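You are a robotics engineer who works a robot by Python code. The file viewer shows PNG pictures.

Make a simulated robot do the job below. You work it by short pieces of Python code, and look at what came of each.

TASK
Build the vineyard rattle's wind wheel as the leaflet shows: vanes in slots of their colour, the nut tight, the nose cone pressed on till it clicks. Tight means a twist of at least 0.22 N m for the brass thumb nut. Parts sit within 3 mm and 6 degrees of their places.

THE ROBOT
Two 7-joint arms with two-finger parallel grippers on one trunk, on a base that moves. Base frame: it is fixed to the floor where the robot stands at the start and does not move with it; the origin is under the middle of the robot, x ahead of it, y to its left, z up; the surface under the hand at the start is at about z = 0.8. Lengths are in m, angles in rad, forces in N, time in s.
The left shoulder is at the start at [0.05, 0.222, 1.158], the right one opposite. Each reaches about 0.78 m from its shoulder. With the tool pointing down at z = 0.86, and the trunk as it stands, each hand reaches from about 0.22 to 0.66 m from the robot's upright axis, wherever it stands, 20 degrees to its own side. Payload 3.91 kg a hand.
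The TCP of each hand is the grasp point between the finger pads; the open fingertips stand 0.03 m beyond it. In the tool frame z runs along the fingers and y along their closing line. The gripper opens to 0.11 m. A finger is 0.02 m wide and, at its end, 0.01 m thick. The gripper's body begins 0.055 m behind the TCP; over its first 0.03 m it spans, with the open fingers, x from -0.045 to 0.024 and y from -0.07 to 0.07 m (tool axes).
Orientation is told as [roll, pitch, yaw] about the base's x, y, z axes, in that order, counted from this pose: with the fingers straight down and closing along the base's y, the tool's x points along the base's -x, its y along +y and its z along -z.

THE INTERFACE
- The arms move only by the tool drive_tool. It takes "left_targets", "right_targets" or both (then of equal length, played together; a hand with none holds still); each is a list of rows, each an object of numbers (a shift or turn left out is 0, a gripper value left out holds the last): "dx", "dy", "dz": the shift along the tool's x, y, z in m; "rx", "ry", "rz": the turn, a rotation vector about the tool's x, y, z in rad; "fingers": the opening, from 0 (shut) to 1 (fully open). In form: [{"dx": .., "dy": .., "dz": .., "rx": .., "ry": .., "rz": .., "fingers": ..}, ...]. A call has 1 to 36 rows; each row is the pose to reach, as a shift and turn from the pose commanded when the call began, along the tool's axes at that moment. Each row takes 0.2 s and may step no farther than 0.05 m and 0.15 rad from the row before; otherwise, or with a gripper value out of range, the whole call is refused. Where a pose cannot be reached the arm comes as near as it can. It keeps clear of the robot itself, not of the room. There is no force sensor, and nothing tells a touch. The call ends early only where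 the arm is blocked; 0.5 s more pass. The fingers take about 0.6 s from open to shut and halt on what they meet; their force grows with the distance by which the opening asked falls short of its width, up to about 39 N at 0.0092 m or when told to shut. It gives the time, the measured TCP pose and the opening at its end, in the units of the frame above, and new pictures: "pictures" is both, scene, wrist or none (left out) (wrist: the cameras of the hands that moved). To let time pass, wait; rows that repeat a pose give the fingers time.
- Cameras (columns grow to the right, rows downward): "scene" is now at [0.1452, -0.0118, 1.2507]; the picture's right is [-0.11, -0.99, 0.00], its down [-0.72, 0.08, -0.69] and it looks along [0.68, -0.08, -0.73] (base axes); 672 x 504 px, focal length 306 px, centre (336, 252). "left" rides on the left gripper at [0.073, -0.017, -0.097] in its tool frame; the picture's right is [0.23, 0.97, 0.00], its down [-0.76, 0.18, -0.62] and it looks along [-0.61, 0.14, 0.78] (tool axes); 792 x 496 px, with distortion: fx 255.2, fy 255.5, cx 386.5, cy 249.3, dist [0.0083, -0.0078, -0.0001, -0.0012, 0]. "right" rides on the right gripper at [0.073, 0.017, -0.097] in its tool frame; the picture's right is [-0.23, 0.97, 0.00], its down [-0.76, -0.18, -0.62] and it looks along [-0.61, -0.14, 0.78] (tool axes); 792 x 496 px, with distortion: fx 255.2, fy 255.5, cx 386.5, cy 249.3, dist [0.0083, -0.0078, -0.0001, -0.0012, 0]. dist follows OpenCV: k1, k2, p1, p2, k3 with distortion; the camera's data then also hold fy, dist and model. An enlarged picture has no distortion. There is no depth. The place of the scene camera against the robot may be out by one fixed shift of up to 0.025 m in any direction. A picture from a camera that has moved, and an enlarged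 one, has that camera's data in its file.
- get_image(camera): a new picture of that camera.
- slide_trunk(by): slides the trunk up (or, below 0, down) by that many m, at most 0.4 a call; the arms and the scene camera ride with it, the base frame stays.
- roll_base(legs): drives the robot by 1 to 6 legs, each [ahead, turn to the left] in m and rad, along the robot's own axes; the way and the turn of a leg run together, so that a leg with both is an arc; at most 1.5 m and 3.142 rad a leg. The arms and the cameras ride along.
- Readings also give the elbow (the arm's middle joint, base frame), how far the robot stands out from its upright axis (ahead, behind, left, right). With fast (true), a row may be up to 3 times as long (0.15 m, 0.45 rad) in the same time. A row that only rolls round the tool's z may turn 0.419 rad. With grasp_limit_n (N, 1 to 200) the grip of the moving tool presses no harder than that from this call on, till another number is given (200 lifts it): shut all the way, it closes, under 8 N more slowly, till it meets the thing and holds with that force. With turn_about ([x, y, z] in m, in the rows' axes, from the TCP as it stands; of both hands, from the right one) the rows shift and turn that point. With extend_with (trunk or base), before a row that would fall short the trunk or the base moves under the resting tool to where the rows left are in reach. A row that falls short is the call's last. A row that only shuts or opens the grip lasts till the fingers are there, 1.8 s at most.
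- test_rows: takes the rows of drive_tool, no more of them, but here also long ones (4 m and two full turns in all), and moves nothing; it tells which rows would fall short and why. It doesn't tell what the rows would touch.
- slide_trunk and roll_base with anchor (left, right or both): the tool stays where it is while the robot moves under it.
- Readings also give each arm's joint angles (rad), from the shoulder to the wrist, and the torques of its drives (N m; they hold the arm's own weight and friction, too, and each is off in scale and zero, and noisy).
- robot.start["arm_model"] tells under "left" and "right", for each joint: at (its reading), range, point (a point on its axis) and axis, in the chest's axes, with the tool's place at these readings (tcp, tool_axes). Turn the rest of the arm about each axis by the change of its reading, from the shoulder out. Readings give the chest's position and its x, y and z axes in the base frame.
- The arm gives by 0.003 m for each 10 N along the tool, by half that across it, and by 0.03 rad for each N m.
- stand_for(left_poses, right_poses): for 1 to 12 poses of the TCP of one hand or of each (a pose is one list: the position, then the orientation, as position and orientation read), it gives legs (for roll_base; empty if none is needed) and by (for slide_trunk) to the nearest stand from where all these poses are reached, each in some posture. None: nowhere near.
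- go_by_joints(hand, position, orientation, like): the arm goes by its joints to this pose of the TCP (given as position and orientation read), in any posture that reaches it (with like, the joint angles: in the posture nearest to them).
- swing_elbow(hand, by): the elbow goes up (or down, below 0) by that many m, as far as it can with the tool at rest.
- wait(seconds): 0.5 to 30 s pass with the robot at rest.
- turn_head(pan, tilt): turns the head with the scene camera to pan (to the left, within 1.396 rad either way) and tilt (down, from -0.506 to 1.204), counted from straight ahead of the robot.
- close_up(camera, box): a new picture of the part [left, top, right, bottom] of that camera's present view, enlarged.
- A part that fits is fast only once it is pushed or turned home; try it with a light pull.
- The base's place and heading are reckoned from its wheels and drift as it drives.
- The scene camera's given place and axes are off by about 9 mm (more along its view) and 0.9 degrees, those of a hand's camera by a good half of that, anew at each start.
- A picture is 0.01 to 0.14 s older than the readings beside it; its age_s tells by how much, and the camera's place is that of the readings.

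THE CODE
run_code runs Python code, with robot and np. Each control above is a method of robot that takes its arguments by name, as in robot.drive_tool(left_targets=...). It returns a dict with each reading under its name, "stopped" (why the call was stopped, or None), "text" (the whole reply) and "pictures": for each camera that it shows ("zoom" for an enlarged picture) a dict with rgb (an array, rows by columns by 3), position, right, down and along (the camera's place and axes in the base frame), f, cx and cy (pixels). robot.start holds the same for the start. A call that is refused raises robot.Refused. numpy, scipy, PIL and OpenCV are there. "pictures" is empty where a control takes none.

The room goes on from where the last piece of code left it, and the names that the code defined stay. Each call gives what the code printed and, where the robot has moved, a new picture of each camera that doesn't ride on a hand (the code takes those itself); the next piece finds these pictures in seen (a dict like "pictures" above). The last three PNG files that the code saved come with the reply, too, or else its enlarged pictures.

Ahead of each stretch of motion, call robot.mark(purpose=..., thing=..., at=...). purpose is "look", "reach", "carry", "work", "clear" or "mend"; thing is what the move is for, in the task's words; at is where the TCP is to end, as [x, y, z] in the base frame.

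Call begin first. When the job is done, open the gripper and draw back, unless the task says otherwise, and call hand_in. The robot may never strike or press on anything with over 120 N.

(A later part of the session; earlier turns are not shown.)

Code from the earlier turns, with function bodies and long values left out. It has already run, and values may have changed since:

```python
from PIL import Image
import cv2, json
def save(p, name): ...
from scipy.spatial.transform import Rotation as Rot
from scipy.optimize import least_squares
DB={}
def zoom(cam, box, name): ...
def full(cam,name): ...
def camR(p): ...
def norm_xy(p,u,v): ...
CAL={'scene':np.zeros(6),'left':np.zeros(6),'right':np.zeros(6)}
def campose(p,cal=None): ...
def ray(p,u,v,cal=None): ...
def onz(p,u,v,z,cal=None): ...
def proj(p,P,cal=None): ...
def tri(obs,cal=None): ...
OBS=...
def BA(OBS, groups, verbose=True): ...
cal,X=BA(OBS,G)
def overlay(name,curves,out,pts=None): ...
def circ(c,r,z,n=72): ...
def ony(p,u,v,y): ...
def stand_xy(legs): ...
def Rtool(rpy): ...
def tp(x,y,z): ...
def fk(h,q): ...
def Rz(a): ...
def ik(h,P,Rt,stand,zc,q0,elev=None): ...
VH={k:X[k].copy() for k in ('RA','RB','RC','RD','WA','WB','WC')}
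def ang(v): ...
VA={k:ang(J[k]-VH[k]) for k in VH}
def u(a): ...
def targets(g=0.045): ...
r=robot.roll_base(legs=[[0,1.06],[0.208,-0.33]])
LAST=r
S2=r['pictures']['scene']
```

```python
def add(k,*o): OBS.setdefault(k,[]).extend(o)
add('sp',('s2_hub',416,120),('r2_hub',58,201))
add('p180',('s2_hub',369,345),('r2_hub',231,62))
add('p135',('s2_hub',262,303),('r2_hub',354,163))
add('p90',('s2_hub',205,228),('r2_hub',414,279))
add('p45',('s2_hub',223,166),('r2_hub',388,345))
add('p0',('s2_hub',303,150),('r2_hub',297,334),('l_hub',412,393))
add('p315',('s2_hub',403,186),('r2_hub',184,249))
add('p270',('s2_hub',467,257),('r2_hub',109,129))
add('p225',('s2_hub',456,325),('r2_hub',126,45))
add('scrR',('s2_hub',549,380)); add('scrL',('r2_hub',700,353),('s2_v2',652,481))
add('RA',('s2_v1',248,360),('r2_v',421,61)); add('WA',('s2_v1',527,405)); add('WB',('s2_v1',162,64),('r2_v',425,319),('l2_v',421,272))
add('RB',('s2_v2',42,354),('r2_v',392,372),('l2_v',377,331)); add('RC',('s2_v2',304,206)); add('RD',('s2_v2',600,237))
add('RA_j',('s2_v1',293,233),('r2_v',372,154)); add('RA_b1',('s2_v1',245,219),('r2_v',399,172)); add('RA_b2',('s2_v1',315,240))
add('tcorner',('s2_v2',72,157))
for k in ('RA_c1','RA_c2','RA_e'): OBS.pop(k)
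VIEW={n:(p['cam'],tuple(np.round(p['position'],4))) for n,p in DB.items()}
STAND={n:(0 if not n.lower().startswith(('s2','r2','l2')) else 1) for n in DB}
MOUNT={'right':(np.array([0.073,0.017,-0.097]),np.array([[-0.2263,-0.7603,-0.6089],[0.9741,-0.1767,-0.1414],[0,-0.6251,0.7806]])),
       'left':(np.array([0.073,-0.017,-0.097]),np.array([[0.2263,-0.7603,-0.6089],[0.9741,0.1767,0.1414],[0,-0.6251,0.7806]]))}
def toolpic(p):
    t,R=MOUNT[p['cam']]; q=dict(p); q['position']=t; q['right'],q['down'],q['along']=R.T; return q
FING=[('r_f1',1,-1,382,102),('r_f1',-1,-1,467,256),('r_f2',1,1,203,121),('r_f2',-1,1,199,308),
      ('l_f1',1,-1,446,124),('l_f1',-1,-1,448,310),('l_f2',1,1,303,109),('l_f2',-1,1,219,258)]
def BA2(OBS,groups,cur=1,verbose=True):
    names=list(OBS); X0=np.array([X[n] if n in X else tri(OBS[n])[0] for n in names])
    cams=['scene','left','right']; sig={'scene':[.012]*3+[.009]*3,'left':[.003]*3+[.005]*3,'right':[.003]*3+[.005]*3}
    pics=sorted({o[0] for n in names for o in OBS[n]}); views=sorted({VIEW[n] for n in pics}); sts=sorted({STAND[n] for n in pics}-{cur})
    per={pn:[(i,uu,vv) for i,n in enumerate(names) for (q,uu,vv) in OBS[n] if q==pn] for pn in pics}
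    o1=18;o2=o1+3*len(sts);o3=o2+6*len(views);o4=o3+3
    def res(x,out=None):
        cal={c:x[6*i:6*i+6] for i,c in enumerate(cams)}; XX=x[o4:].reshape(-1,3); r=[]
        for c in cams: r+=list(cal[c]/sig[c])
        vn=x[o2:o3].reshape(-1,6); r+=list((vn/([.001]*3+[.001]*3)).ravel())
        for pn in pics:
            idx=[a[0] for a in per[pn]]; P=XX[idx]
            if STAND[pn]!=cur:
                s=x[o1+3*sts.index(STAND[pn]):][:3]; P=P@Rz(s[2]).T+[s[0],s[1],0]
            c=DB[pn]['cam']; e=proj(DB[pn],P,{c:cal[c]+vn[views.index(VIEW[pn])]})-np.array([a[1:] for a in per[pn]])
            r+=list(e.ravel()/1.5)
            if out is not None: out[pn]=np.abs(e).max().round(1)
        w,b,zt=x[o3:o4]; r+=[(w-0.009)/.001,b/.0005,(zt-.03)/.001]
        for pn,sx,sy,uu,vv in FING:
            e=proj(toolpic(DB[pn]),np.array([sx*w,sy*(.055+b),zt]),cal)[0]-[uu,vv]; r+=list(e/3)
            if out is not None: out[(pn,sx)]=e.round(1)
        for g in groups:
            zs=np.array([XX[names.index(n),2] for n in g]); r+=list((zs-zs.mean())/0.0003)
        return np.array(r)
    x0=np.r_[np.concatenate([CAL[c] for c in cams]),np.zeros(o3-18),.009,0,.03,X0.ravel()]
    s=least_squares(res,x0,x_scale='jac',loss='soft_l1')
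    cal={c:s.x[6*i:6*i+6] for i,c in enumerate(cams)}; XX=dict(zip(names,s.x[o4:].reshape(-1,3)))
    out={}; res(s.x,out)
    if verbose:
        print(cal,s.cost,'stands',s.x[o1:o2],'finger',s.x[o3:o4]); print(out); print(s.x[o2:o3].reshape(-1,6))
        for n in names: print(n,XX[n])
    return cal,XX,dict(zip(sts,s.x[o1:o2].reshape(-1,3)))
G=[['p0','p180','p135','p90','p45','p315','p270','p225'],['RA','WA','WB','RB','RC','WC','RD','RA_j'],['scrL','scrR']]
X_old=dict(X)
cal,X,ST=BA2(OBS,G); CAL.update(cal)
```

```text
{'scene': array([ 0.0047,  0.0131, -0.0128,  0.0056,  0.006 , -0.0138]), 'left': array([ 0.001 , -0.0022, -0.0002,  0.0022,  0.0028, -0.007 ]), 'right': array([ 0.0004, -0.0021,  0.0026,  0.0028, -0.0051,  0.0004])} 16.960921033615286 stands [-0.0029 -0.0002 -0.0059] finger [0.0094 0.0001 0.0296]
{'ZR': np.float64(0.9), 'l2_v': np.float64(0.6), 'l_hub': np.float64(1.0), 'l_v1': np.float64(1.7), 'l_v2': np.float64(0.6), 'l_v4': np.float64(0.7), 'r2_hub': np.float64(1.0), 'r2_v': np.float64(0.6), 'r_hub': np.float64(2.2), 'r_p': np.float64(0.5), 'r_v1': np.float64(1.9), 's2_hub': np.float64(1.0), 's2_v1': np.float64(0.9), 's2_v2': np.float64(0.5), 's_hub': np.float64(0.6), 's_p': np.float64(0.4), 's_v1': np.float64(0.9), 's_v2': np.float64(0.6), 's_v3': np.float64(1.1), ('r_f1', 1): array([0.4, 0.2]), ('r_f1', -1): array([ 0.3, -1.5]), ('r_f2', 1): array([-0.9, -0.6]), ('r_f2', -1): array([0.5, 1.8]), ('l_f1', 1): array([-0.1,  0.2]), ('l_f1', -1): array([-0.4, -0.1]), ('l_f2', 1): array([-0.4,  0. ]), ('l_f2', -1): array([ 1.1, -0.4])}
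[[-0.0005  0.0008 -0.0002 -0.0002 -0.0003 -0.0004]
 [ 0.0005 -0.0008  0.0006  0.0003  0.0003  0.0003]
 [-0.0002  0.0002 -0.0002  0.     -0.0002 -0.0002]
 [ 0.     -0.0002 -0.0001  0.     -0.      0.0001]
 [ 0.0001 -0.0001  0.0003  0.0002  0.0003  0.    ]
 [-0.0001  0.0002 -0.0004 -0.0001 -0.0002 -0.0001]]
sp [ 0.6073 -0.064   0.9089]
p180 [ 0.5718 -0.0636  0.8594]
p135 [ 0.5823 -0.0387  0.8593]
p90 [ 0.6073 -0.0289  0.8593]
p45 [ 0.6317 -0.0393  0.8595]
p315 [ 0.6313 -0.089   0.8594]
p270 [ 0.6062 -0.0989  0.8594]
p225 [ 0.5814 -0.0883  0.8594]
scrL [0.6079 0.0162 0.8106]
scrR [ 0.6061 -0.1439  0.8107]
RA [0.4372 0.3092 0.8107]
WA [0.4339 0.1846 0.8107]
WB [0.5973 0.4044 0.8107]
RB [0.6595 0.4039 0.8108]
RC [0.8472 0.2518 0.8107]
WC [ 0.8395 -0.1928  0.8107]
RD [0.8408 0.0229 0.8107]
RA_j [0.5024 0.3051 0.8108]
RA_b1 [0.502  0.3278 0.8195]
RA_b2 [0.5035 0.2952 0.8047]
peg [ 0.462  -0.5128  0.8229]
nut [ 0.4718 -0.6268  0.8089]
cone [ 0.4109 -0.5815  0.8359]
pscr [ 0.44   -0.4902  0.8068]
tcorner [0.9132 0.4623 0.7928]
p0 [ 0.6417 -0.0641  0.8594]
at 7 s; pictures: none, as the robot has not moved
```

```python
for k in ('RA','RB','RC','RD','WA','WB','WC'): VH[k]=X[k].copy()
ZS=0.8107
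J={'RA':onz(DB['s2_v1'],279,230,ZS),'WA':onz(DB['s2_v1'],534,268,ZS),'WB':onz(DB['s2_v1'],126,157,ZS),'RB':onz(DB['s2_v2'],82,292,ZS),'RC':onz(DB['s2_v2'],305,255,ZS)}
for k in J: VA[k]=ang(J[k]-VH[k]); print(k,np.degrees(VA[k]).round(1),np.linalg.norm(J[k]-VH[k]).round(4))
pins=np.array([X['p%d'%a] for a in range(0,360,45)]); Hc=pins.mean(0)
HA=np.mean([((ang(pins[i]-Hc)-np.radians(45*i))+np.pi)%(2*np.pi)-np.pi for i in range(8)]); print(Hc,np.degrees(HA),np.linalg.norm(pins-Hc,axis=1))
CMD={'p':np.array([0.4957,0.3263,1.1392]),'yaw':0.720,'f':1.0,'tilt':np.zeros(2)}
def Rcmd(yaw,tilt=(0,0)): return Rtool([0,0,yaw])@Rot.from_rotvec([tilt[0],tilt[1],0]).as_matrix()
def state(): return np.r_[CMD['p'],CMD['yaw'],CMD['f'],CMD['tilt']]
def W(p=None,yaw=None,f=None,tilt=None,v=None): return dict(p=p,yaw=yaw,f=f,tilt=tilt,v=v)
def plan(wps,vmax=0.04,wmax=0.14,blend=0.05,ramp=2.0):
    S=[state()]; V=[]
    for w in wps:
        s=S[-1].copy()
        if w['p'] is not None: s[:3]=w['p']
        if w['yaw'] is not None: s[3]=w['yaw']
        if w['f'] is not None: s[4]=w['f']
        if w['tilt'] is not None: s[5:7]=w['tilt']
        S.append(s); V.append(w['v'] or vmax)
    pts=[np.r_[S[0],V[0]]]
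    for i in range(1,len(S)):
        a,b=S[i-1],S[i]; L=max(np.linalg.norm(b[:3]-a[:3]),1e-6)
        if i<len(S)-1:
            c=S[i+1]; L2=max(np.linalg.norm(c[:3]-b[:3]),1e-6)
            p0=b+(a-b)*min(blend/L,.5); p2=b+(c-b)*min(blend/L2,.5)
            st=pts[-1][:7]
            for t in np.linspace(0,1,40)[1:]: pts.append(np.r_[st+(p0-st)*t,V[i-1]])
            for t in np.linspace(0,1,40)[1:]: pts.append(np.r_[(1-t)**2*p0+2*t*(1-t)*b+t*t*p2,V[i-1]+(V[i]-V[i-1])*t])
        else:
            st=pts[-1][:7]
            for t in np.linspace(0,1,40)[1:]: pts.append(np.r_[st+(b-st)*t,V[i-1]])
    pts=np.array(pts); d=np.diff(pts,axis=0)
    c=np.maximum.reduce([np.linalg.norm(d[:,:3],axis=1)/pts[1:,7],np.linalg.norm(d[:,[3,5,6]],axis=1)/wmax,np.abs(d[:,4])/0.3,np.full(len(d),1e-9)])
    C=np.r_[0,np.cumsum(c)]; T=C[-1]
    rp=min(ramp,max(T,1.0)); n=int(np.ceil(T+rp)); tt=np.arange(1,n+1,dtype=float)
    vv=T/(n-rp) if n>rp else T
    rr=min(rp,n/2); vv=T/(n-rr)
    s=np.where(tt<rr,vv*tt**2/(2*rr),np.where(tt>n-rr,T-vv*(n-tt)**2/(2*rr),vv*(tt-rr/2)))
    return np.array([np.interp(s,C,pts[:,j]) for j in range(7)]).T
def to_rows(path):
    R0=Rcmd(CMD['yaw'],CMD['tilt']); rows=[]; prev=np.zeros(3)
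    for s in path:
        d=R0.T@(s[:3]-CMD['p']); rv=Rot.from_matrix(R0.T@Rcmd(s[3],s[5:7])).as_rotvec()
        n=np.linalg.norm(rv)
        if n>1e-6:
            alt=rv*(1-2*np.pi/n)
            if np.linalg.norm(alt-prev)<np.linalg.norm(rv-prev): rv=alt
        prev=rv
        rows.append(dict(dx=float(d[0]),dy=float(d[1]),dz=float(d[2]),rx=float(rv[0]),ry=float(rv[1]),rz=float(rv[2]),fingers=float(np.clip(s[4],0,1))))
    return rows
LOG=[]
def report(r):
    global LAST; LAST=r
    p=np.array(r['right_position']); o=np.array(r['right_orientation'])
    e=Rot.from_matrix(Rtool(o)@Rcmd(CMD['yaw'],CMD['tilt']).T).as_rotvec()
    LOG.append((state(),r))
    print('t',r['time'],'stopped',r['stopped'],'| pos',p,'err mm',((p-CMD['p'])*1000).round(1),'rot err',e.round(3),'open',r['right_opening'])
    print('   q',r['right_joint angles'],'tau',r['right_joint torques'],'elbow',r['right_elbow'],'chest z',r['chest position'][2])
def run(path,test=False,**kw):
    if test:
        print(robot.test_rows(right_targets=to_rows(path[::2] if len(path)>36 else path))['text']); return
    for i in range(0,len(path),36):
        seg=path[i:i+36]
        r=robot.drive_tool(right_targets=to_rows(seg),**kw)
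        s=seg[-1]; CMD.update(p=s[:3].copy(),yaw=s[3],f=s[4],tilt=s[5:7].copy())
        report(r)
        if r['stopped']: print(r['text']); raise RuntimeError('stopped')
    return r
def go(wps,test=False,grasp_limit_n=None,**kw):
    path=plan(wps,**kw); print('rows',len(path))
    return run(path,test,**({'grasp_limit_n':grasp_limit_n} if grasp_limit_n else {}))
GD=0.045
def P3(p,z): return np.array([p[0],p[1],z])
g=VH['RA']+GD*u(VA['RA'])
wp=[W(P3(g,0.875),VA['RA'],0.4)]
go(wp,test=True)
robot.mark(purpose='reach',thing='first red vane',at=list(P3(g,0.828)))
go(wp)
full('right','R3');
```

```text
RA 2.6 0.0665
WA 2.0 0.0659
WB -177.3 0.0623
RB -7.9 0.065
RC -172.0 0.0604
[ 0.6067 -0.0638  0.8594] -0.7223529730350606 [0.035  0.035  0.0349 0.0351 0.0349 0.0352 0.035  0.0352]
rows 9
every row is in reach
rows 9
t 9.7 stopped None | pos [0.4817 0.3125 0.8755] err mm [-0.4  1.2  0.5] rot err [0.002 0.001 0.002] open 0.0441
   q [1.422, 0.67, -1.728, 2.014, -1.784, 1.396, -1.098] tau [12.29, 1.38, 5.29, 4.26, -0.05, 0.06, 0.19] elbow [0.6081, 0.0555, 1.1183] chest z 1.1585
at 10 s; pictures: scene, R3.png
```

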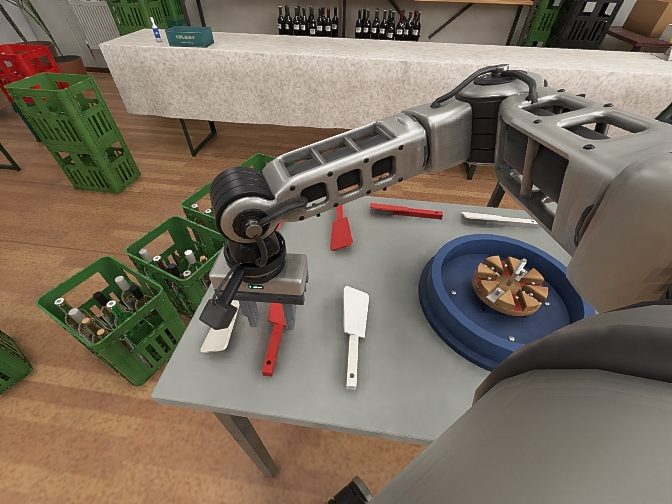

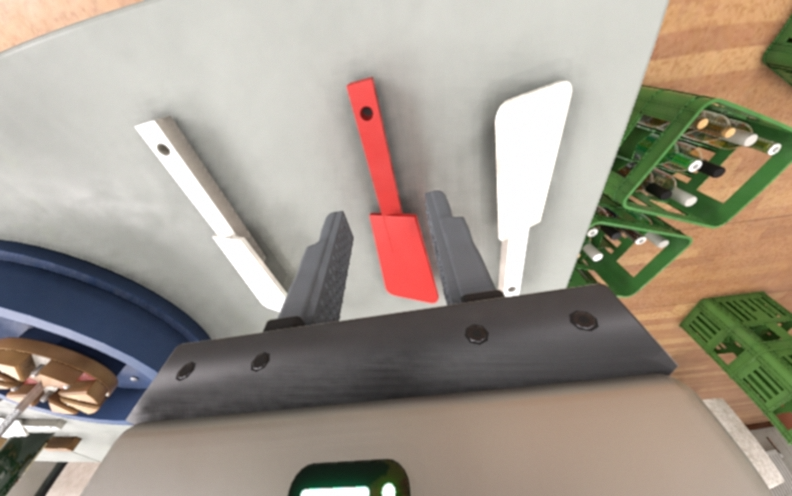

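```python
def reg(*names,stand=1):
    for n in names: VIEW[n]=(DB[n]['cam'],tuple(np.round(DB[n]['position'],4))); STAND[n]=stand
zoom('right',[280,65,480,245],'r3_a'); zoom('right',[110,105,250,195],'r3_b'); zoom('right',[450,230,580,312],'r3_c')
reg('r3_a','r3_b','r3_c')
for n in ('r3_a','r3_b','r3_c'):
    print(n,{k:proj(DB[n],X[k])[0].round(0).tolist() for k in X if (0<proj(DB[n],X[k])[0]).all() and (proj(DB[n],X[k])[0]<[792,498]).all()})
```

```text
r3_a {'RA': [363.0, 145.0], 'RA_j': [406.0, 424.0], 'RA_b1': [497.0, 427.0], 'RA_b2': [370.0, 422.0]}
r3_b {'WA': [316.0, 272.0]}
r3_c {'WB': [385.0, 368.0]}
at 10 s; pictures: r3_a.png, r3_b.png, r3_c.png
```

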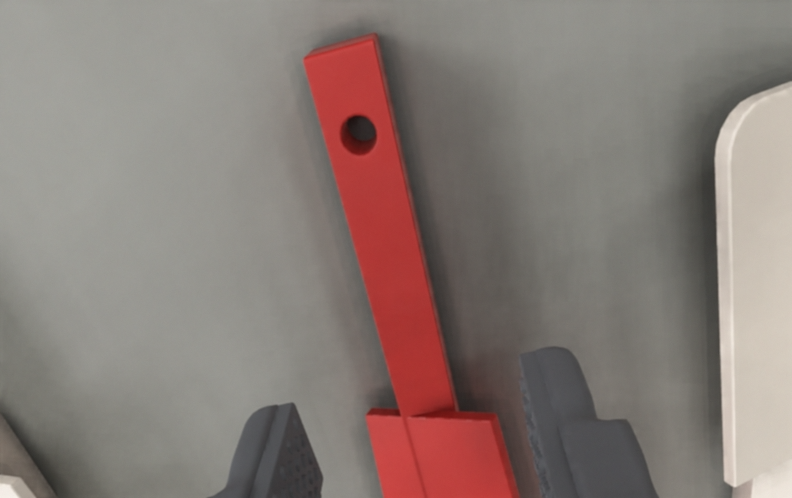

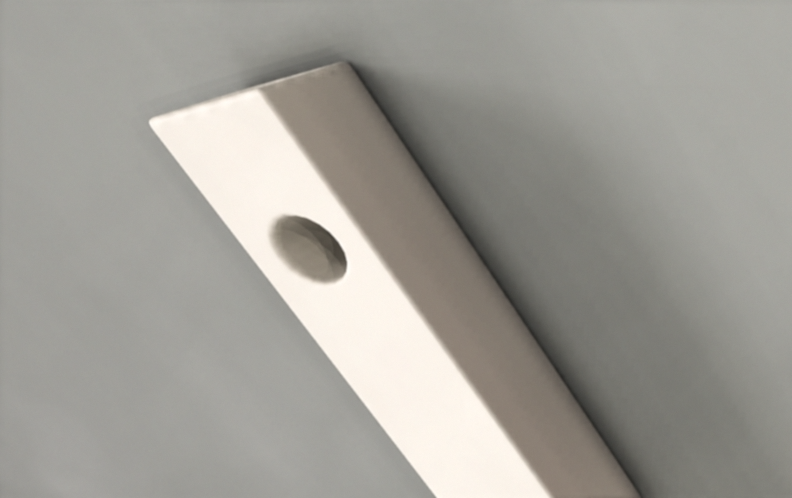

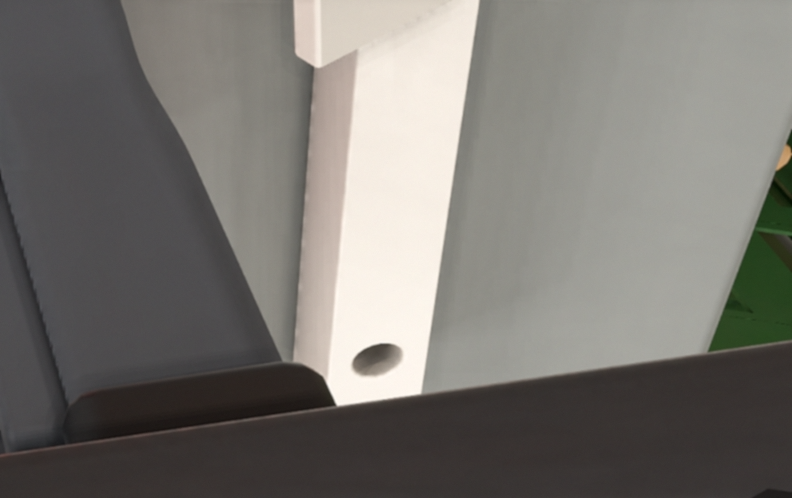

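```python
add('RA',('r3_a',358,135)); add('WA',('r3_b',309,249)); add('WB',('r3_c',377,360)); add('RA_j',('r3_a',405,416)); add('RA_b1',('r3_a',494,420)); add('RA_b2',('r3_a',367,415))
cal,X,ST=BA2(OBS,G); CAL.update(cal)
def ortho(p,center,ex,ey,half=(0.06,0.04),s=6000,grid=0.01):
    # picture warped onto the plane through center with axes ex (right), ey (up)
    w,h=int(2*half[0]*s),int(2*half[1]*s)
    a,b=np.meshgrid((np.arange(w)-w/2)/s,-(np.arange(h)-h/2)/s)
    P=np.array(center)+a.reshape(-1,1)*np.array(ex)+b.reshape(-1,1)*np.array(ey)
    uv=proj(p,P).astype(np.float32)
    im=cv2.remap(p['rgb'],uv[:,0].reshape(h,w),uv[:,1].reshape(h,w),cv2.INTER_CUBIC)
    raw=im.copy()
    if grid:
        for k in np.arange(-30,31):
            for m in np.arange(-30,31):
                x=int(round(w/2+k*grid*s)); y=int(round(h/2+m*grid*s))
                if 0<=x<w and 0<=y<h: cv2.drawMarker(im,(x,y),(0,255,0) if (k or m) else (255,255,0),cv2.MARKER_CROSS,7,1)
    return im,raw
ZS=X['RA'][2]
im,_=ortho(DB['r3_a'],X['RA']+0.025*u(VA['RA']),u(VA['RA']),u(VA['RA']+np.pi/2),half=(.05,.02),s=8000,grid=.005); Image.fromarray(im).save('o1.png')
tpic=toolpic(DB['r3_a']); print('tips',onz(tpic,292,402,0.0296),onz(tpic,521,354,0.0296))
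print('WA corner top',onz(DB['r3_b'],259,88,ZS),onz(DB['r3_b'],149,122,ZS),[onz(DB['r3_b'],347,62,z) for z in (ZS-.014,ZS-.016)])
```

```text
{'scene': array([ 0.0044,  0.014 , -0.0135,  0.0057,  0.0073, -0.0135]), 'left': array([ 0.001 , -0.0021, -0.0001,  0.0027,  0.0027, -0.0066]), 'right': array([ 0.0005, -0.0019,  0.0027,  0.0039, -0.0062,  0.0001])} 20.495971236321644 stands [-0.002   0.0001 -0.0052] finger [0.0094 0.0001 0.0296]
{'ZR': np.float64(0.6), 'l2_v': np.float64(0.7), 'l_hub': np.float64(1.0), 'l_v1': np.float64(1.7), 'l_v2': np.float64(0.7), 'l_v4': np.float64(0.5), 'r2_hub': np.float64(1.1), 'r2_v': np.float64(0.9), 'r3_a': np.float64(1.2), 'r3_b': np.float64(0.7), 'r3_c': np.float64(0.7), 'r_hub': np.float64(2.1), 'r_p': np.float64(0.6), 'r_v1': np.float64(1.2), 's2_hub': np.float64(1.0), 's2_v1': np.float64(0.5), 's2_v2': np.float64(0.5), 's_hub': np.float64(0.6), 's_p': np.float64(0.4), 's_v1': np.float64(1.6), 's_v2': np.float64(0.6), 's_v3': np.float64(0.9), ('r_f1', 1): array([0.3, 0.1]), ('r_f1', -1): array([ 0.2, -1.6]), ('r_f2', 1): array([-1. , -0.7]), ('r_f2', -1): array([0.5, 1.8]), ('l_f1', 1): array([-0.2,  0.5]), ('l_f1', -1): array([-0.5,  0.1]), ('l_f2', 1): array([-0.4, -0.2]), ('l_f2', -1): array([ 1.2, -0.5])}
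[[-0.0004  0.0005 -0.0002 -0.0001 -0.0002 -0.0003]
 [ 0.0006 -0.0008  0.0006  0.0002  0.0003  0.0002]
 [-0.0004  0.0003 -0.0004 -0.     -0.0002 -0.0001]
 [ 0.0003  0.0009  0.0003 -0.      0.0002 -0.0007]
 [ 0.0002 -0.0009 -0.0002  0.0001 -0.0001  0.0008]
 [ 0.0001 -0.0003  0.0003  0.0003  0.0002 -0.0001]
 [-0.      0.0003 -0.0004 -0.0002 -0.0001  0.    ]]
sp [ 0.6065 -0.0651  0.9081]
p180 [ 0.5709 -0.0646  0.8586]
p135 [ 0.5815 -0.0397  0.8585]
p90 [ 0.6065 -0.0299  0.8585]
p45 [ 0.6309 -0.0404  0.8586]
p315 [ 0.6305 -0.0902  0.8586]
p270 [ 0.6054 -0.1     0.8586]
p225 [ 0.5805 -0.0894  0.8586]
scrL [0.6072 0.0152 0.8097]
scrR [ 0.6052 -0.1452  0.8098]
RA [0.4364 0.3088 0.8099]
WA [0.4328 0.1842 0.8097]
WB [0.5971 0.4037 0.8099]
RB [0.6592 0.4034 0.8098]
RC [0.847  0.2509 0.8098]
WC [ 0.839  -0.1945  0.8098]
RD [0.8404 0.0216 0.8098]
RA_j [0.5018 0.305  0.8098]
RA_b1 [0.5015 0.3275 0.8185]
RA_b2 [0.5029 0.2948 0.8038]
peg [ 0.4606 -0.5154  0.8217]
nut [ 0.4703 -0.6299  0.8076]
cone [ 0.4092 -0.5844  0.8347]
pscr [ 0.4385 -0.4927  0.8056]
tcorner [0.9138 0.4617 0.7916]
p0 [ 0.641  -0.0653  0.8586]
tips [ 0.0096 -0.0228  0.0296] [0.0096 0.0229 0.0296]
WA corner top [0.4166 0.1911 0.8099] [0.4173 0.1775 0.8099] [array([0.4168, 0.1906, 0.7959]), array([0.4168, 0.189 , 0.7939])]
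at 10 s; pictures: o1.png
```

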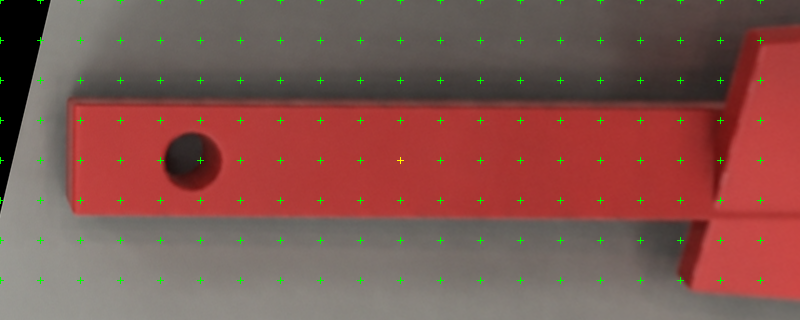

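```python
VA['RA']=np.radians(2.1); g=X['RA']+(GD-0.0005)*u(VA['RA'])
ZG=0.828
robot.mark(purpose='reach',thing='first red vane',at=list(P3(g,ZG)))
go([W(P3(g,ZG),VA['RA'],0.3)],vmax=0.02)
def grip(f,**kw):
    s=state(); s[4]=f; return run(np.array([s]),**kw)
grip(0.0)
zoom('right',[270,90,490,290],'g1')
def toolview(name,z,out,center=(0.035,0),half=(0.05,0.03),s=8000,grid=0.005):
    # seen from above; right = away from the camera (tool -x), up = tool +y
    im,raw=ortho(toolpic(DB[name]),[center[0],center[1],z],[-1,0,0],[0,1,0],half,s,grid); Image.fromarray(im).save(out); return raw
toolview('g1',0.018,'o1.png',center=(0.02,0));
```

```text
rows 5
t 11.0 stopped None | pos [0.4811 0.3104 0.8299] err mm [0.3 0.  1.9] rot err [0.001 0.001 0.002] open 0.0343
   q [1.335, 0.649, -1.778, 1.96, -1.885, 1.325, -1.089] tau [9.86, 1.03, 4.12, 3.71, -0.09, -0.22, 0.04] elbow [0.6001, 0.0594, 1.0956] chest z 1.1587
t 11.6 stopped None | pos [0.4812 0.3107 0.8299] err mm [0.4 0.3 1.9] rot err [ 0.001 -0.001  0.004] open 0.0128
   q [1.335, 0.648, -1.778, 1.96, -1.887, 1.326, -1.089] tau [9.57, 1.06, 3.73, 4.38, -0.14, -0.24, 0.17] elbow [0.6001, 0.0594, 1.0956] chest z 1.1585
at 12 s; pictures: scene, g1.png, o1.png
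```

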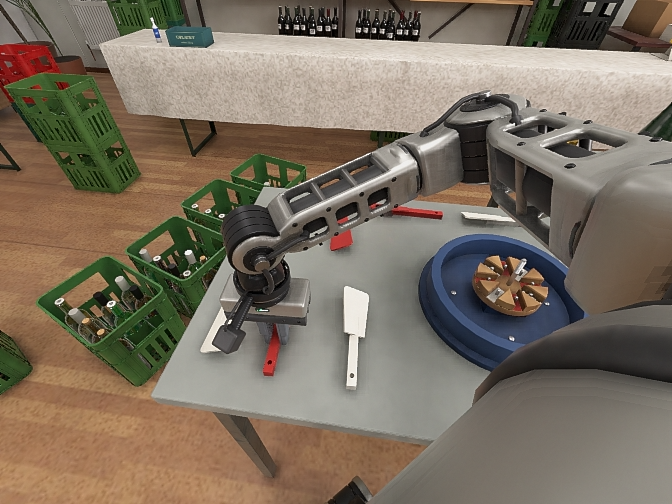

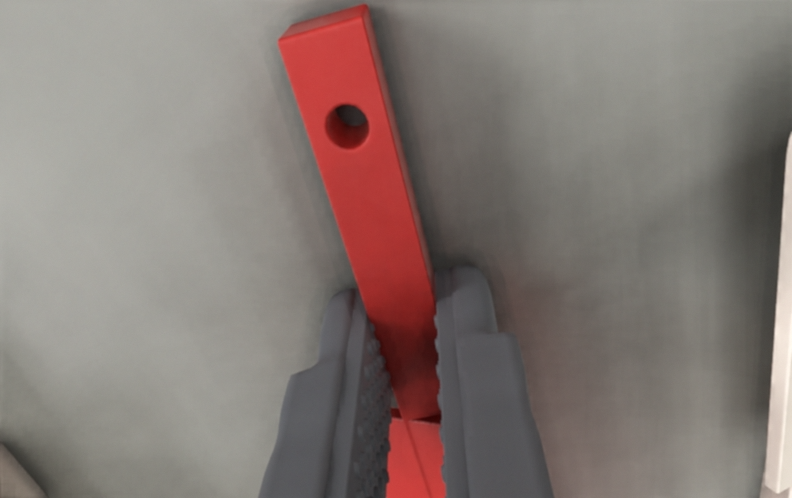

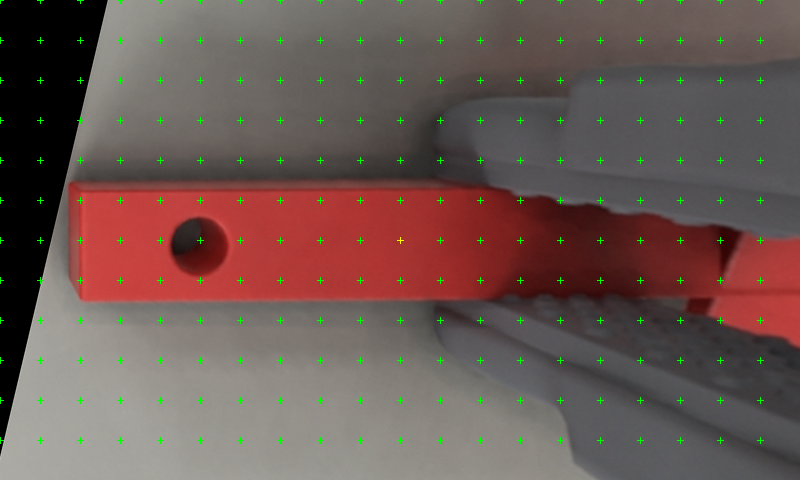

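```python
pins=np.array([X['p%d'%a] for a in range(0,360,45)]); Hc=pins.mean(0)
def slot(a,gd=GD): 
    A=np.radians(a)+HA; return Hc+(0.035+gd)*u(A),A
p,A=slot(0)
robot.mark(purpose='carry',thing='first red vane',at=list(P3(p,0.882)))
go([W(P3(CMD['p'],0.93),v=0.03),W(P3(p,0.94),A),W(P3(p,0.902),v=0.02)])
zoom('right',[230,20,490,240],'h1'); full('right','R4'); zoom('scene',[455,215,567,299],'s4');
```

```text
rows 18
t 15.7 stopped None | pos [ 0.685  -0.0664  0.9008] err mm [-0.9 -0.5 -1.2] rot err [-0.001  0.     0.005] open 0.0128
   q [1.475, 1.84, -1.716, 1.836, -1.609, 1.337, -2.412] tau [3.22, 1.28, 6.04, 2.75, 0.02, 0.1, 0.17] elbow [0.4623, -0.2364, 1.1623] chest z 1.1554
at 16 s; pictures: scene, h1.png, R4.png, s4.png
```

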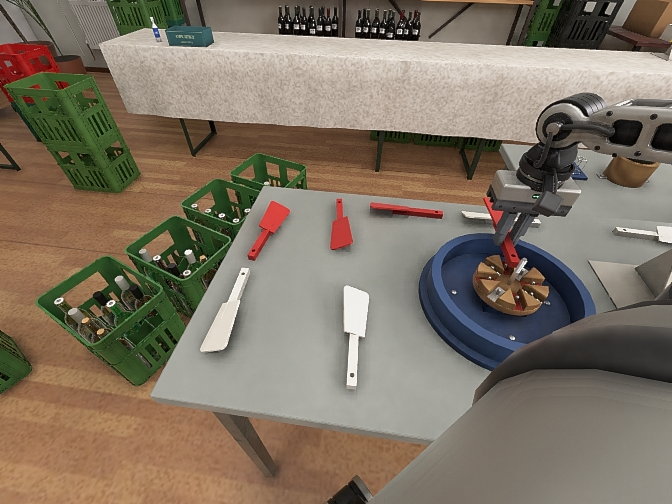

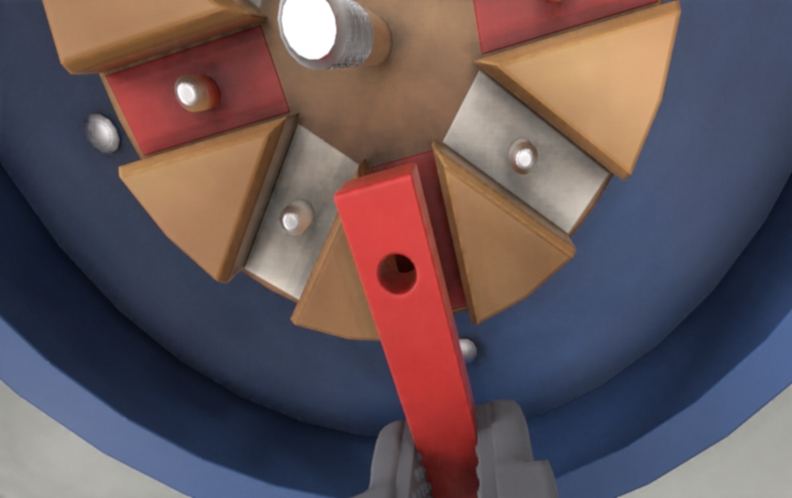

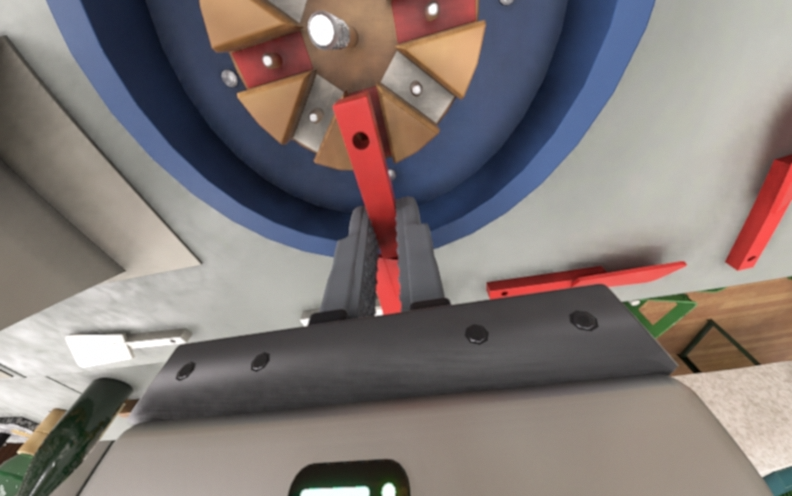

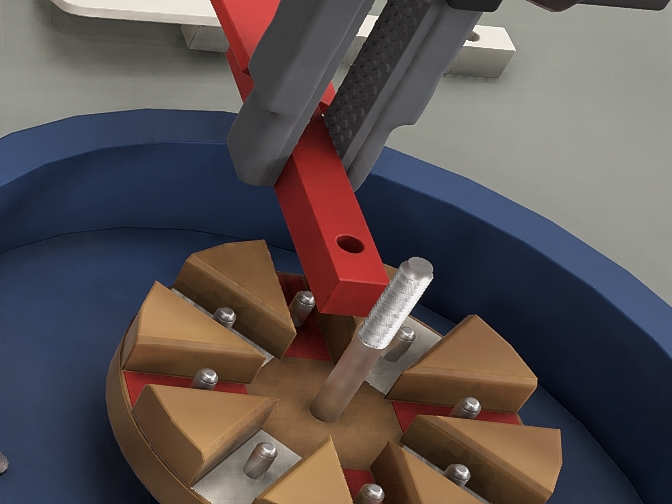

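```python
z=zoom('right',[215,0,490,172],'h1b')
def hubpt(name):
    if name=='sp': return np.array([0,0,0.0495])
    if name[0]=='p': return 0.035*u(np.radians(int(name[1:])))
    if name[0]=='s': return 0.08*u(np.radians(int(name[1:])))+[0,0,-0.0488]
def hub2tool(x,P):
    # x: hub centre (pin-top level) in tool frame, x[3]: angle of hub's slot 0 seen from above, from tool -x toward tool +y
    Q=np.atleast_2d(P)@Rz(x[3]).T
    return np.c_[x[0]-Q[:,0],x[1]+Q[:,1],x[2]-Q[:,2]]
def hub_guess():
    R=Rcmd(CMD['yaw']); return np.r_[R.T@(Hc-CMD['p']),HA-CMD['yaw']]
def hubfit(obs,x0=None):
    x0=hub_guess() if x0 is None else x0
    def res(x): return np.concatenate([proj(toolpic(DB[n]),hub2tool(x,hubpt(k)))[0]-[a,b] for n,k,a,b in obs])
    s=least_squares(res,x0,x_scale=[1e-3]*3+[1e-2]); print('hub in tool',s.x,'guess',x0,'res',s.fun.round(1)); return s.x
for k in ('sp','p45','p90','p270','p315','s0','s270'): print(k,proj(toolpic(z),hub2tool(hub_guess(),hubpt(k))).round(0))
```

```text
sp [[292.  92.]]
p45 [[567. 258.]]
p90 [[610.  31.]]
p270 [[147. 177.]]
p315 [[278. 337.]]
s0 [[495. 500.]]
s270 [[ 41. 228.]]
at 16 s; pictures: h1b.png
```

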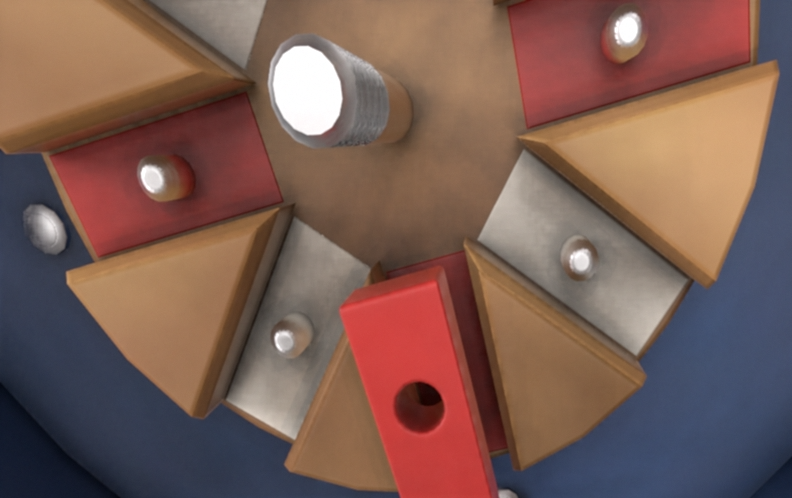

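```python
hx=hubfit([('h1b','sp',307,91),('h1b','p45',581,260),('h1b','p90',627,29),('h1b','p270',153,178),('h1b','p315',285,340)])
print('pin in tool',hub2tool(hx,hubpt('p0')))
def hubview(name,hx,dz,out,a=0,center=(0.02,0),half=(0.045,0.055),s=8000):
    A=np.radians(a); c=hub2tool(hx,Rz(A)@np.array([center[0],center[1],dz]))[0]; o=hub2tool(hx,np.zeros(3))[0]
    ex=hub2tool(hx,u(A))[0]-o; ey=hub2tool(hx,u(A+np.pi/2))[0]-o
    im,raw=ortho(toolpic(DB[name]),c,ex,ey,half,s,0.005); Image.fromarray(im).save(out)
hubview('h1b',hx,-0.0105,'o1.png'); hubview('h1b',hx,0.003,'o2.png')
toolview('h1',0.018,'o3.png',center=(0.02,0));
```

```text
hub in tool [ 0.0796  0.0019  0.0406 -0.0002] guess [0.08   0.     0.0434 0.    ] res [ 0.  -0.5 -0.6  0.4  0.1 -0.   0.3  0.1  0.2  0.5]
pin in tool [[0.0446 0.0019 0.0406]]
at 16 s; pictures: o1.png, o2.png, o3.png
```

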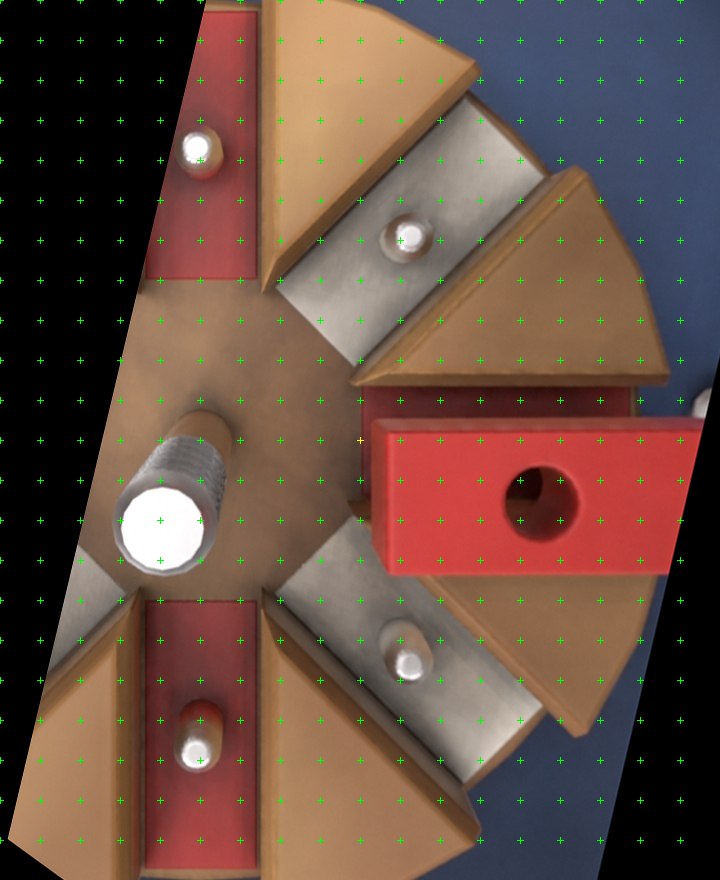

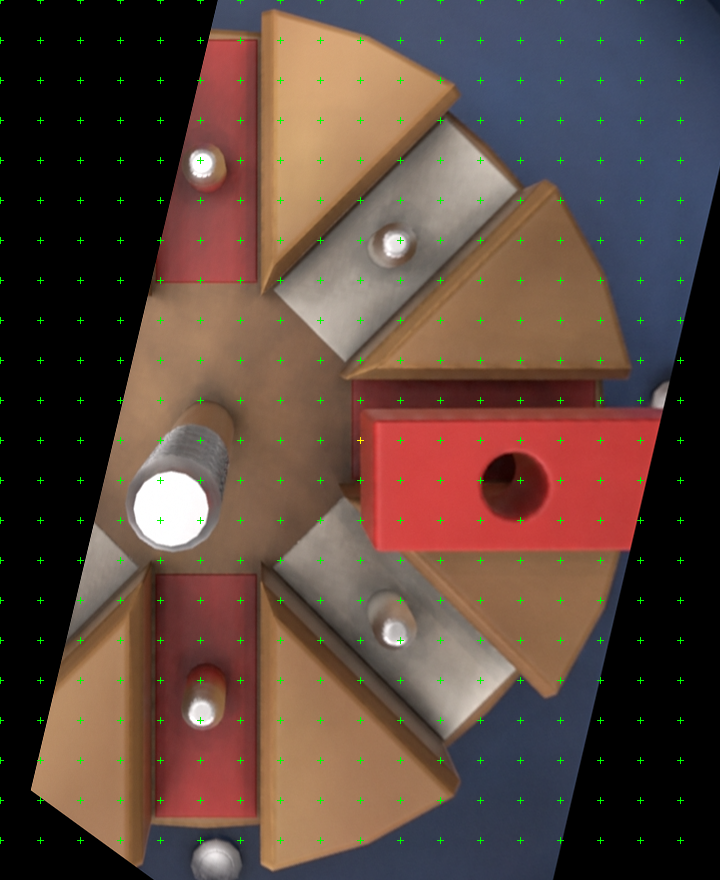

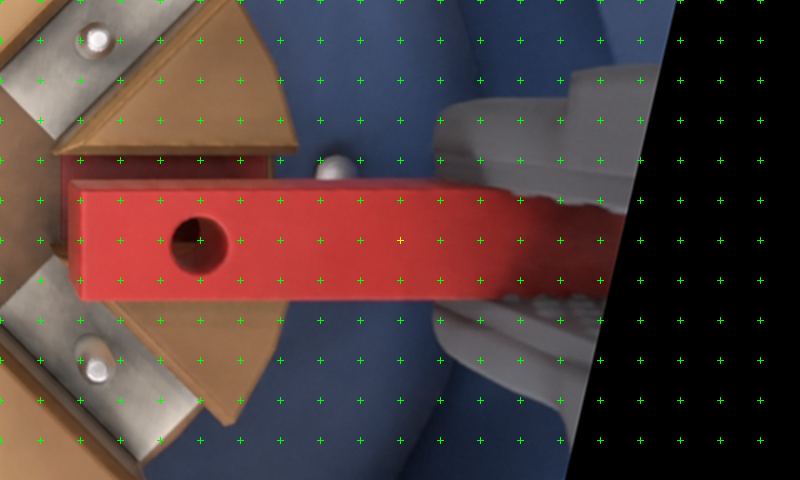

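```python
from scipy.ndimage import map_coordinates, gaussian_filter1d
WZ=0.002; WR=0.0547
def wedge_samples(WR=WR,WZ=WZ):
    S=[]
    for a in range(0,360,45):
        Rm=Rz(np.radians(a)); b=np.arcsin(0.0076/WR)
        v=[WR*u(b),WR*u(np.pi/8),WR*u(np.pi/4-b)]
        for A,B in ((v[0],v[1]),(v[1],v[2])):
            d=(B-A)/np.linalg.norm(B-A); n=np.array([d[1],-d[0],0])
            for t in np.linspace(.2,.85,6) if A is v[0] else np.linspace(.15,.8,6): S.append((Rm@(A+(B-A)*t)+[0,0,WZ],Rm@n))
    return S
def edgefit(name,x0=None,WRm=None,verbose=True,out=None,extra=()):
    p=toolpic(DB[name]); rgb=p['rgb'].astype(float); ch=(rgb[...,0]-rgb[...,2])
    x=(hub_guess() if x0 is None else x0).copy(); xg=x.copy(); S=wedge_samples(WRm or WR); H,Wd=ch.shape
    for rng in (0.006,0.002,0.0012):
        ts=np.arange(-rng,rng,0.00005); M=[]
        for P,n in S:
            uv=proj(p,hub2tool(x,P+ts[:,None]*n))
            if uv.min()<2 or uv[:,0].max()>Wd-3 or uv[:,1].max()>H-3: continue
            pr=map_coordinates(ch,[uv[:,1],uv[:,0]],order=1); gr=map_coordinates(rgb[...,1],[uv[:,1],uv[:,0]],order=1)
            g=gaussian_filter1d(pr,3,order=1); i=np.argmin(g)
            if i<9 or i>len(ts)-10: continue
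            if not (pr[i-9]>25 and pr[i+9]<0 and gr[i-9]>0.8*pr[i-9]): continue
            nn=uv[i+1]-uv[i-1]; tang=proj(p,hub2tool(x,P+ts[i]*n+0.001*np.array([-n[1],n[0],0])))[0]-uv[i]
            nn=np.array([tang[1],-tang[0]]); M.append((P,uv[i],nn/np.linalg.norm(nn)))
        PP=np.array([m[0] for m in M]); UV=np.array([m[1] for m in M]); NN=np.array([m[2] for m in M])
        def res(x):
            r=((proj(p,hub2tool(x,PP))-UV)*NN).sum(1)
            e=[(proj(p,hub2tool(x,hubpt(k)))[0]-[a,b])*2 for k,a,b in extra]
            return np.r_[r,(x[3]-xg[3])/0.003,(x[2]-xg[2])/0.002,np.ravel(e)]
        s=least_squares(res,x,x_scale=[1e-3]*3+[1e-2],loss='cauchy',f_scale=1.0 if rng<0.005 else 3); x=s.x
    if verbose: print('edge fit',x,'n',len(M),'rms px',np.sqrt(np.mean(s.fun[:len(M)]**2)).round(2))
    if out:
        im=p['rgb'].copy()
        for m in M: cv2.circle(im,tuple(int(round(c)) for c in m[1]),1,(255,255,0),-1)
        for k in ['sp']+['p%d'%a for a in range(0,360,45)]:
            c=proj(p,hub2tool(x,hubpt(k)))[0]
            if np.abs(c).max()<2000: cv2.drawMarker(im,tuple(int(round(v)) for v in c),(0,255,0),cv2.MARKER_CROSS,11,1)
        Image.fromarray(im).save(out)
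    return x
for w in (0.0545,0.0547,0.055): ex=edgefit('h1b',WRm=w,out='o1.png')
print(hx)
def findhole(name,z,x0=0.045,out=None):
    p=toolpic(DB[name]); s=10000
    _,raw=ortho(p,[x0,0,z],[-1,0,0],[0,1,0],(0.018,0.009),s,0); g=cv2.GaussianBlur(raw.astype(float).sum(2),(0,0),1.2)
    th=np.linspace(0,2*np.pi,48,endpoint=False); best=None
    def score(cx,cy,r):
        a=map_coordinates(g,[cy+(r+3)*np.sin(th),cx+(r+3)*np.cos(th)],order=1); b=map_coordinates(g,[cy+(r-3)*np.sin(th),cx+(r-3)*np.cos(th)],order=1)
        return np.mean(np.sqrt(np.abs(a-b)))
    c=max(((score(cx,cy,r),cx,cy,r) for cx in range(110,251,2) for cy in range(78,113,2) for r in (35,37)))
    c=max(((score(cx,cy,r),cx,cy,r) for cx in c[1]+np.arange(-2,2.1,.5) for cy in c[2]+np.arange(-2,2.1,.5) for r in np.arange(33,39,.5)))
    P=np.array([x0-(c[1]-180)/s,-(c[2]-90)/s,z]); print('hole in tool',P,'dia mm',2*c[3]/10,'score',round(c[0],1))
    if out:
        im=cv2.resize(raw,None,fx=2,fy=2); cv2.circle(im,(int(2*c[1]),int(2*c[2])),int(2*c[3]),(0,255,0),1); Image.fromarray(im).save(out)
    return P
hole=findhole('h1b',0.018,out='o2.png')
```

```text
edge fit [ 0.0795  0.002   0.039  -0.    ] n 42 rms px 0.24
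edge fit [ 0.0796  0.0019  0.0395 -0.    ] n 42 rms px 0.23
edge fit [ 0.0796  0.0019  0.0402 -0.    ] n 42 rms px 0.23
[ 0.0796  0.0019  0.0406 -0.0002]
hole in tool [ 0.0452 -0.0007  0.018 ] dia mm 7.2 score 13.1
at 16 s; pictures: o1.png, o2.png
```

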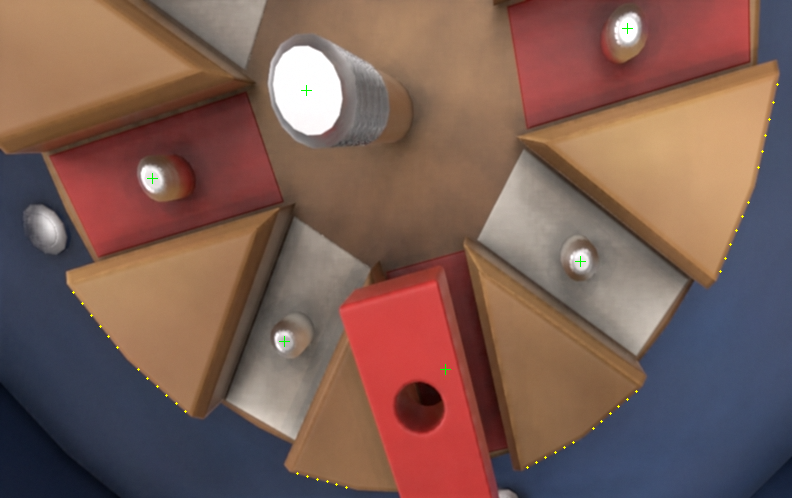

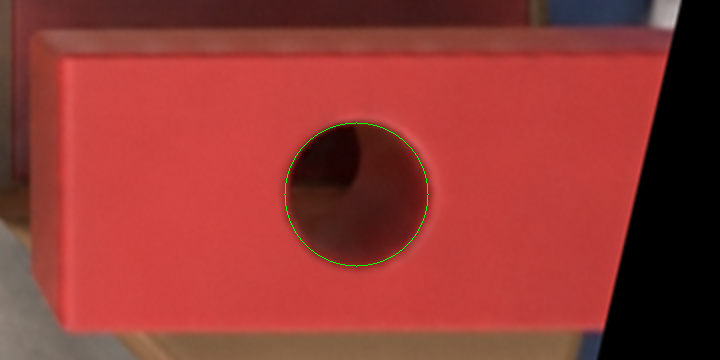

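```python
WR=0.0551; NH=[0]
def tool2base(d): return Rcmd(CMD['yaw'],CMD['tilt'])@np.array(d)
def align(a,ztop,x0=None):
    NH[0]+=1; n='al%d'%NH[0]; zoom('right',[215,0,490,172],n)
    hx=edgefit(n,x0,WRm=WR,out='fit.png'); hole=findhole(n,ztop)
    pin=hub2tool(hx,hubpt('p%d'%(a%360)))[0]; d=pin-hole
    gap=pin[2]+0.0105-(ztop+0.014); dyaw=((hx[3]+np.radians(a))+np.pi)%(2*np.pi)-np.pi
    print('shift mm',(d[:2]*1000).round(2),'to floor mm',round(gap*1000,1),'yaw',round(dyaw,4)); return d[:2],gap,hx
robot.mark(purpose='carry',thing='first red vane',at=list(P3(CMD['p'],0.882)))
go([W(CMD['p']+tool2base([-0.0006,0.0026,0.003]))],vmax=0.005)
d,gap,hx=align(0,0.018)
if np.abs(d).max()<0.0007:
    go([W(CMD['p']+tool2base([d[0],d[1],0.003]),v=0.004),W(CMD['p']+tool2base([d[0],d[1],gap]),v=0.005)])
    d,gap,hx=align(0,0.018)
zoom('scene',[455,215,567,299],'s4');
```

```text
rows 2
t 16.5 stopped None | pos [ 0.6869 -0.0639  0.898 ] err mm [ 0.4 -0.5 -1. ] rot err [-0.001  0.     0.005] open 0.0128
   q [1.471, 1.829, -1.717, 1.831, -1.609, 1.332, -2.407] tau [3.38, 1.15, 5.73, 3.2, -0.09, -0.02, 0.21] elbow [0.4623, -0.2347, 1.1581] chest z 1.1554
edge fit [ 0.081  -0.0005  0.0386 -0.    ] n 42 rms px 0.27
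hole in tool [ 0.0452 -0.0006  0.018 ] dia mm 7.2 score 12.8
shift mm [0.84 0.12] to floor mm 17.1 yaw -0.0
at 16 s; pictures: scene, al1.png, fit.png, s4.png
```

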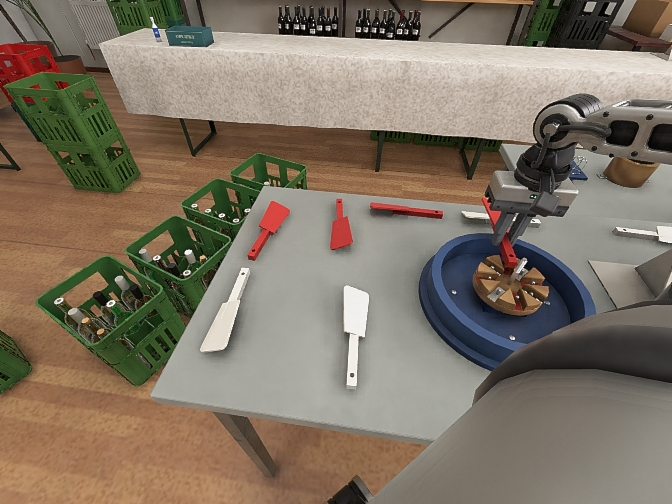

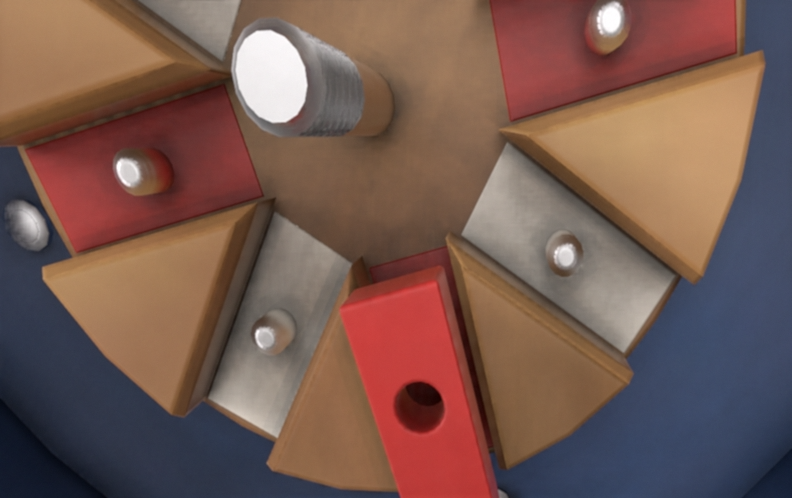

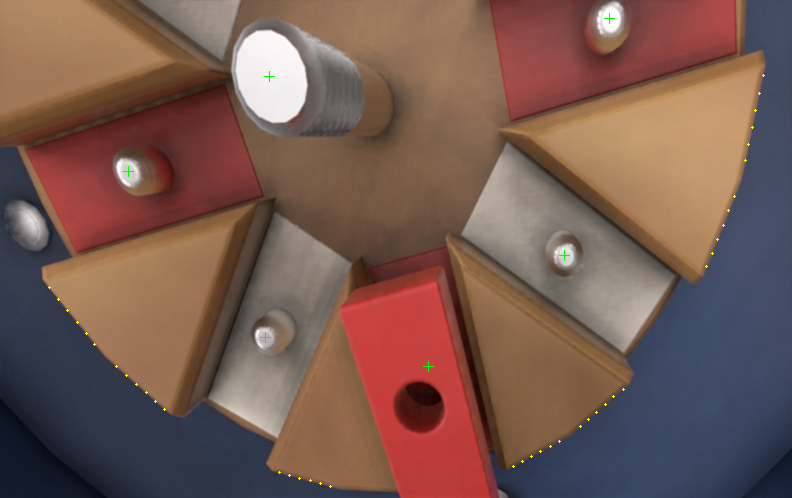

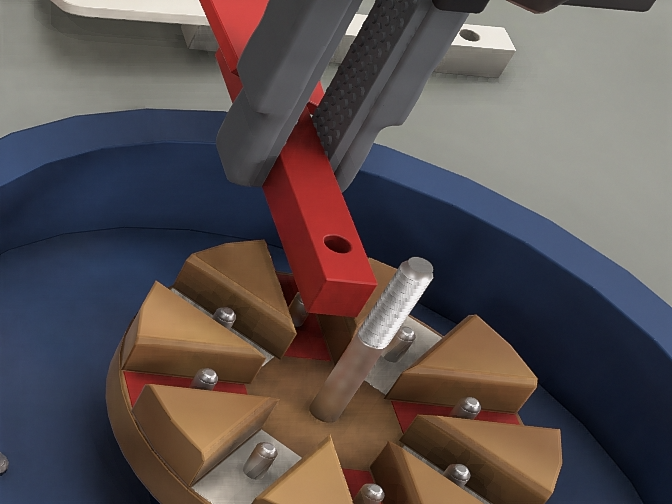

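```python
go([W(CMD['p']+tool2base([0.0007,0.0001,0.003]),v=0.004),W(CMD['p']+tool2base([0.0007,0.0001,0.017]),v=0.006)],blend=0.002)
d,gap,hx=align(0,0.018)
zoom('scene',[455,215,567,299],'s4');
```

```text
rows 6
t 17.9 stopped None | pos [ 0.6872 -0.0617  0.8822] err mm [1.4 1.5 0.2] rot err [-0.001  0.     0.005] open 0.0128
   q [1.447, 1.812, -1.752, 1.819, -1.618, 1.272, -2.402] tau [3.47, 1.77, 5.52, 3.18, -0.09, 0.02, 0.19] elbow [0.4683, -0.2314, 1.1581] chest z 1.1554
edge fit [ 0.0808 -0.0013  0.0223  0.0004] n 27 rms px 0.26
hole in tool [ 0.0452 -0.0006  0.018 ] dia mm 7.2 score 12.2
shift mm [ 0.59 -0.67] to floor mm 0.8 yaw 0.0004
at 18 s; pictures: scene, al2.png, fit.png, s4.png
```

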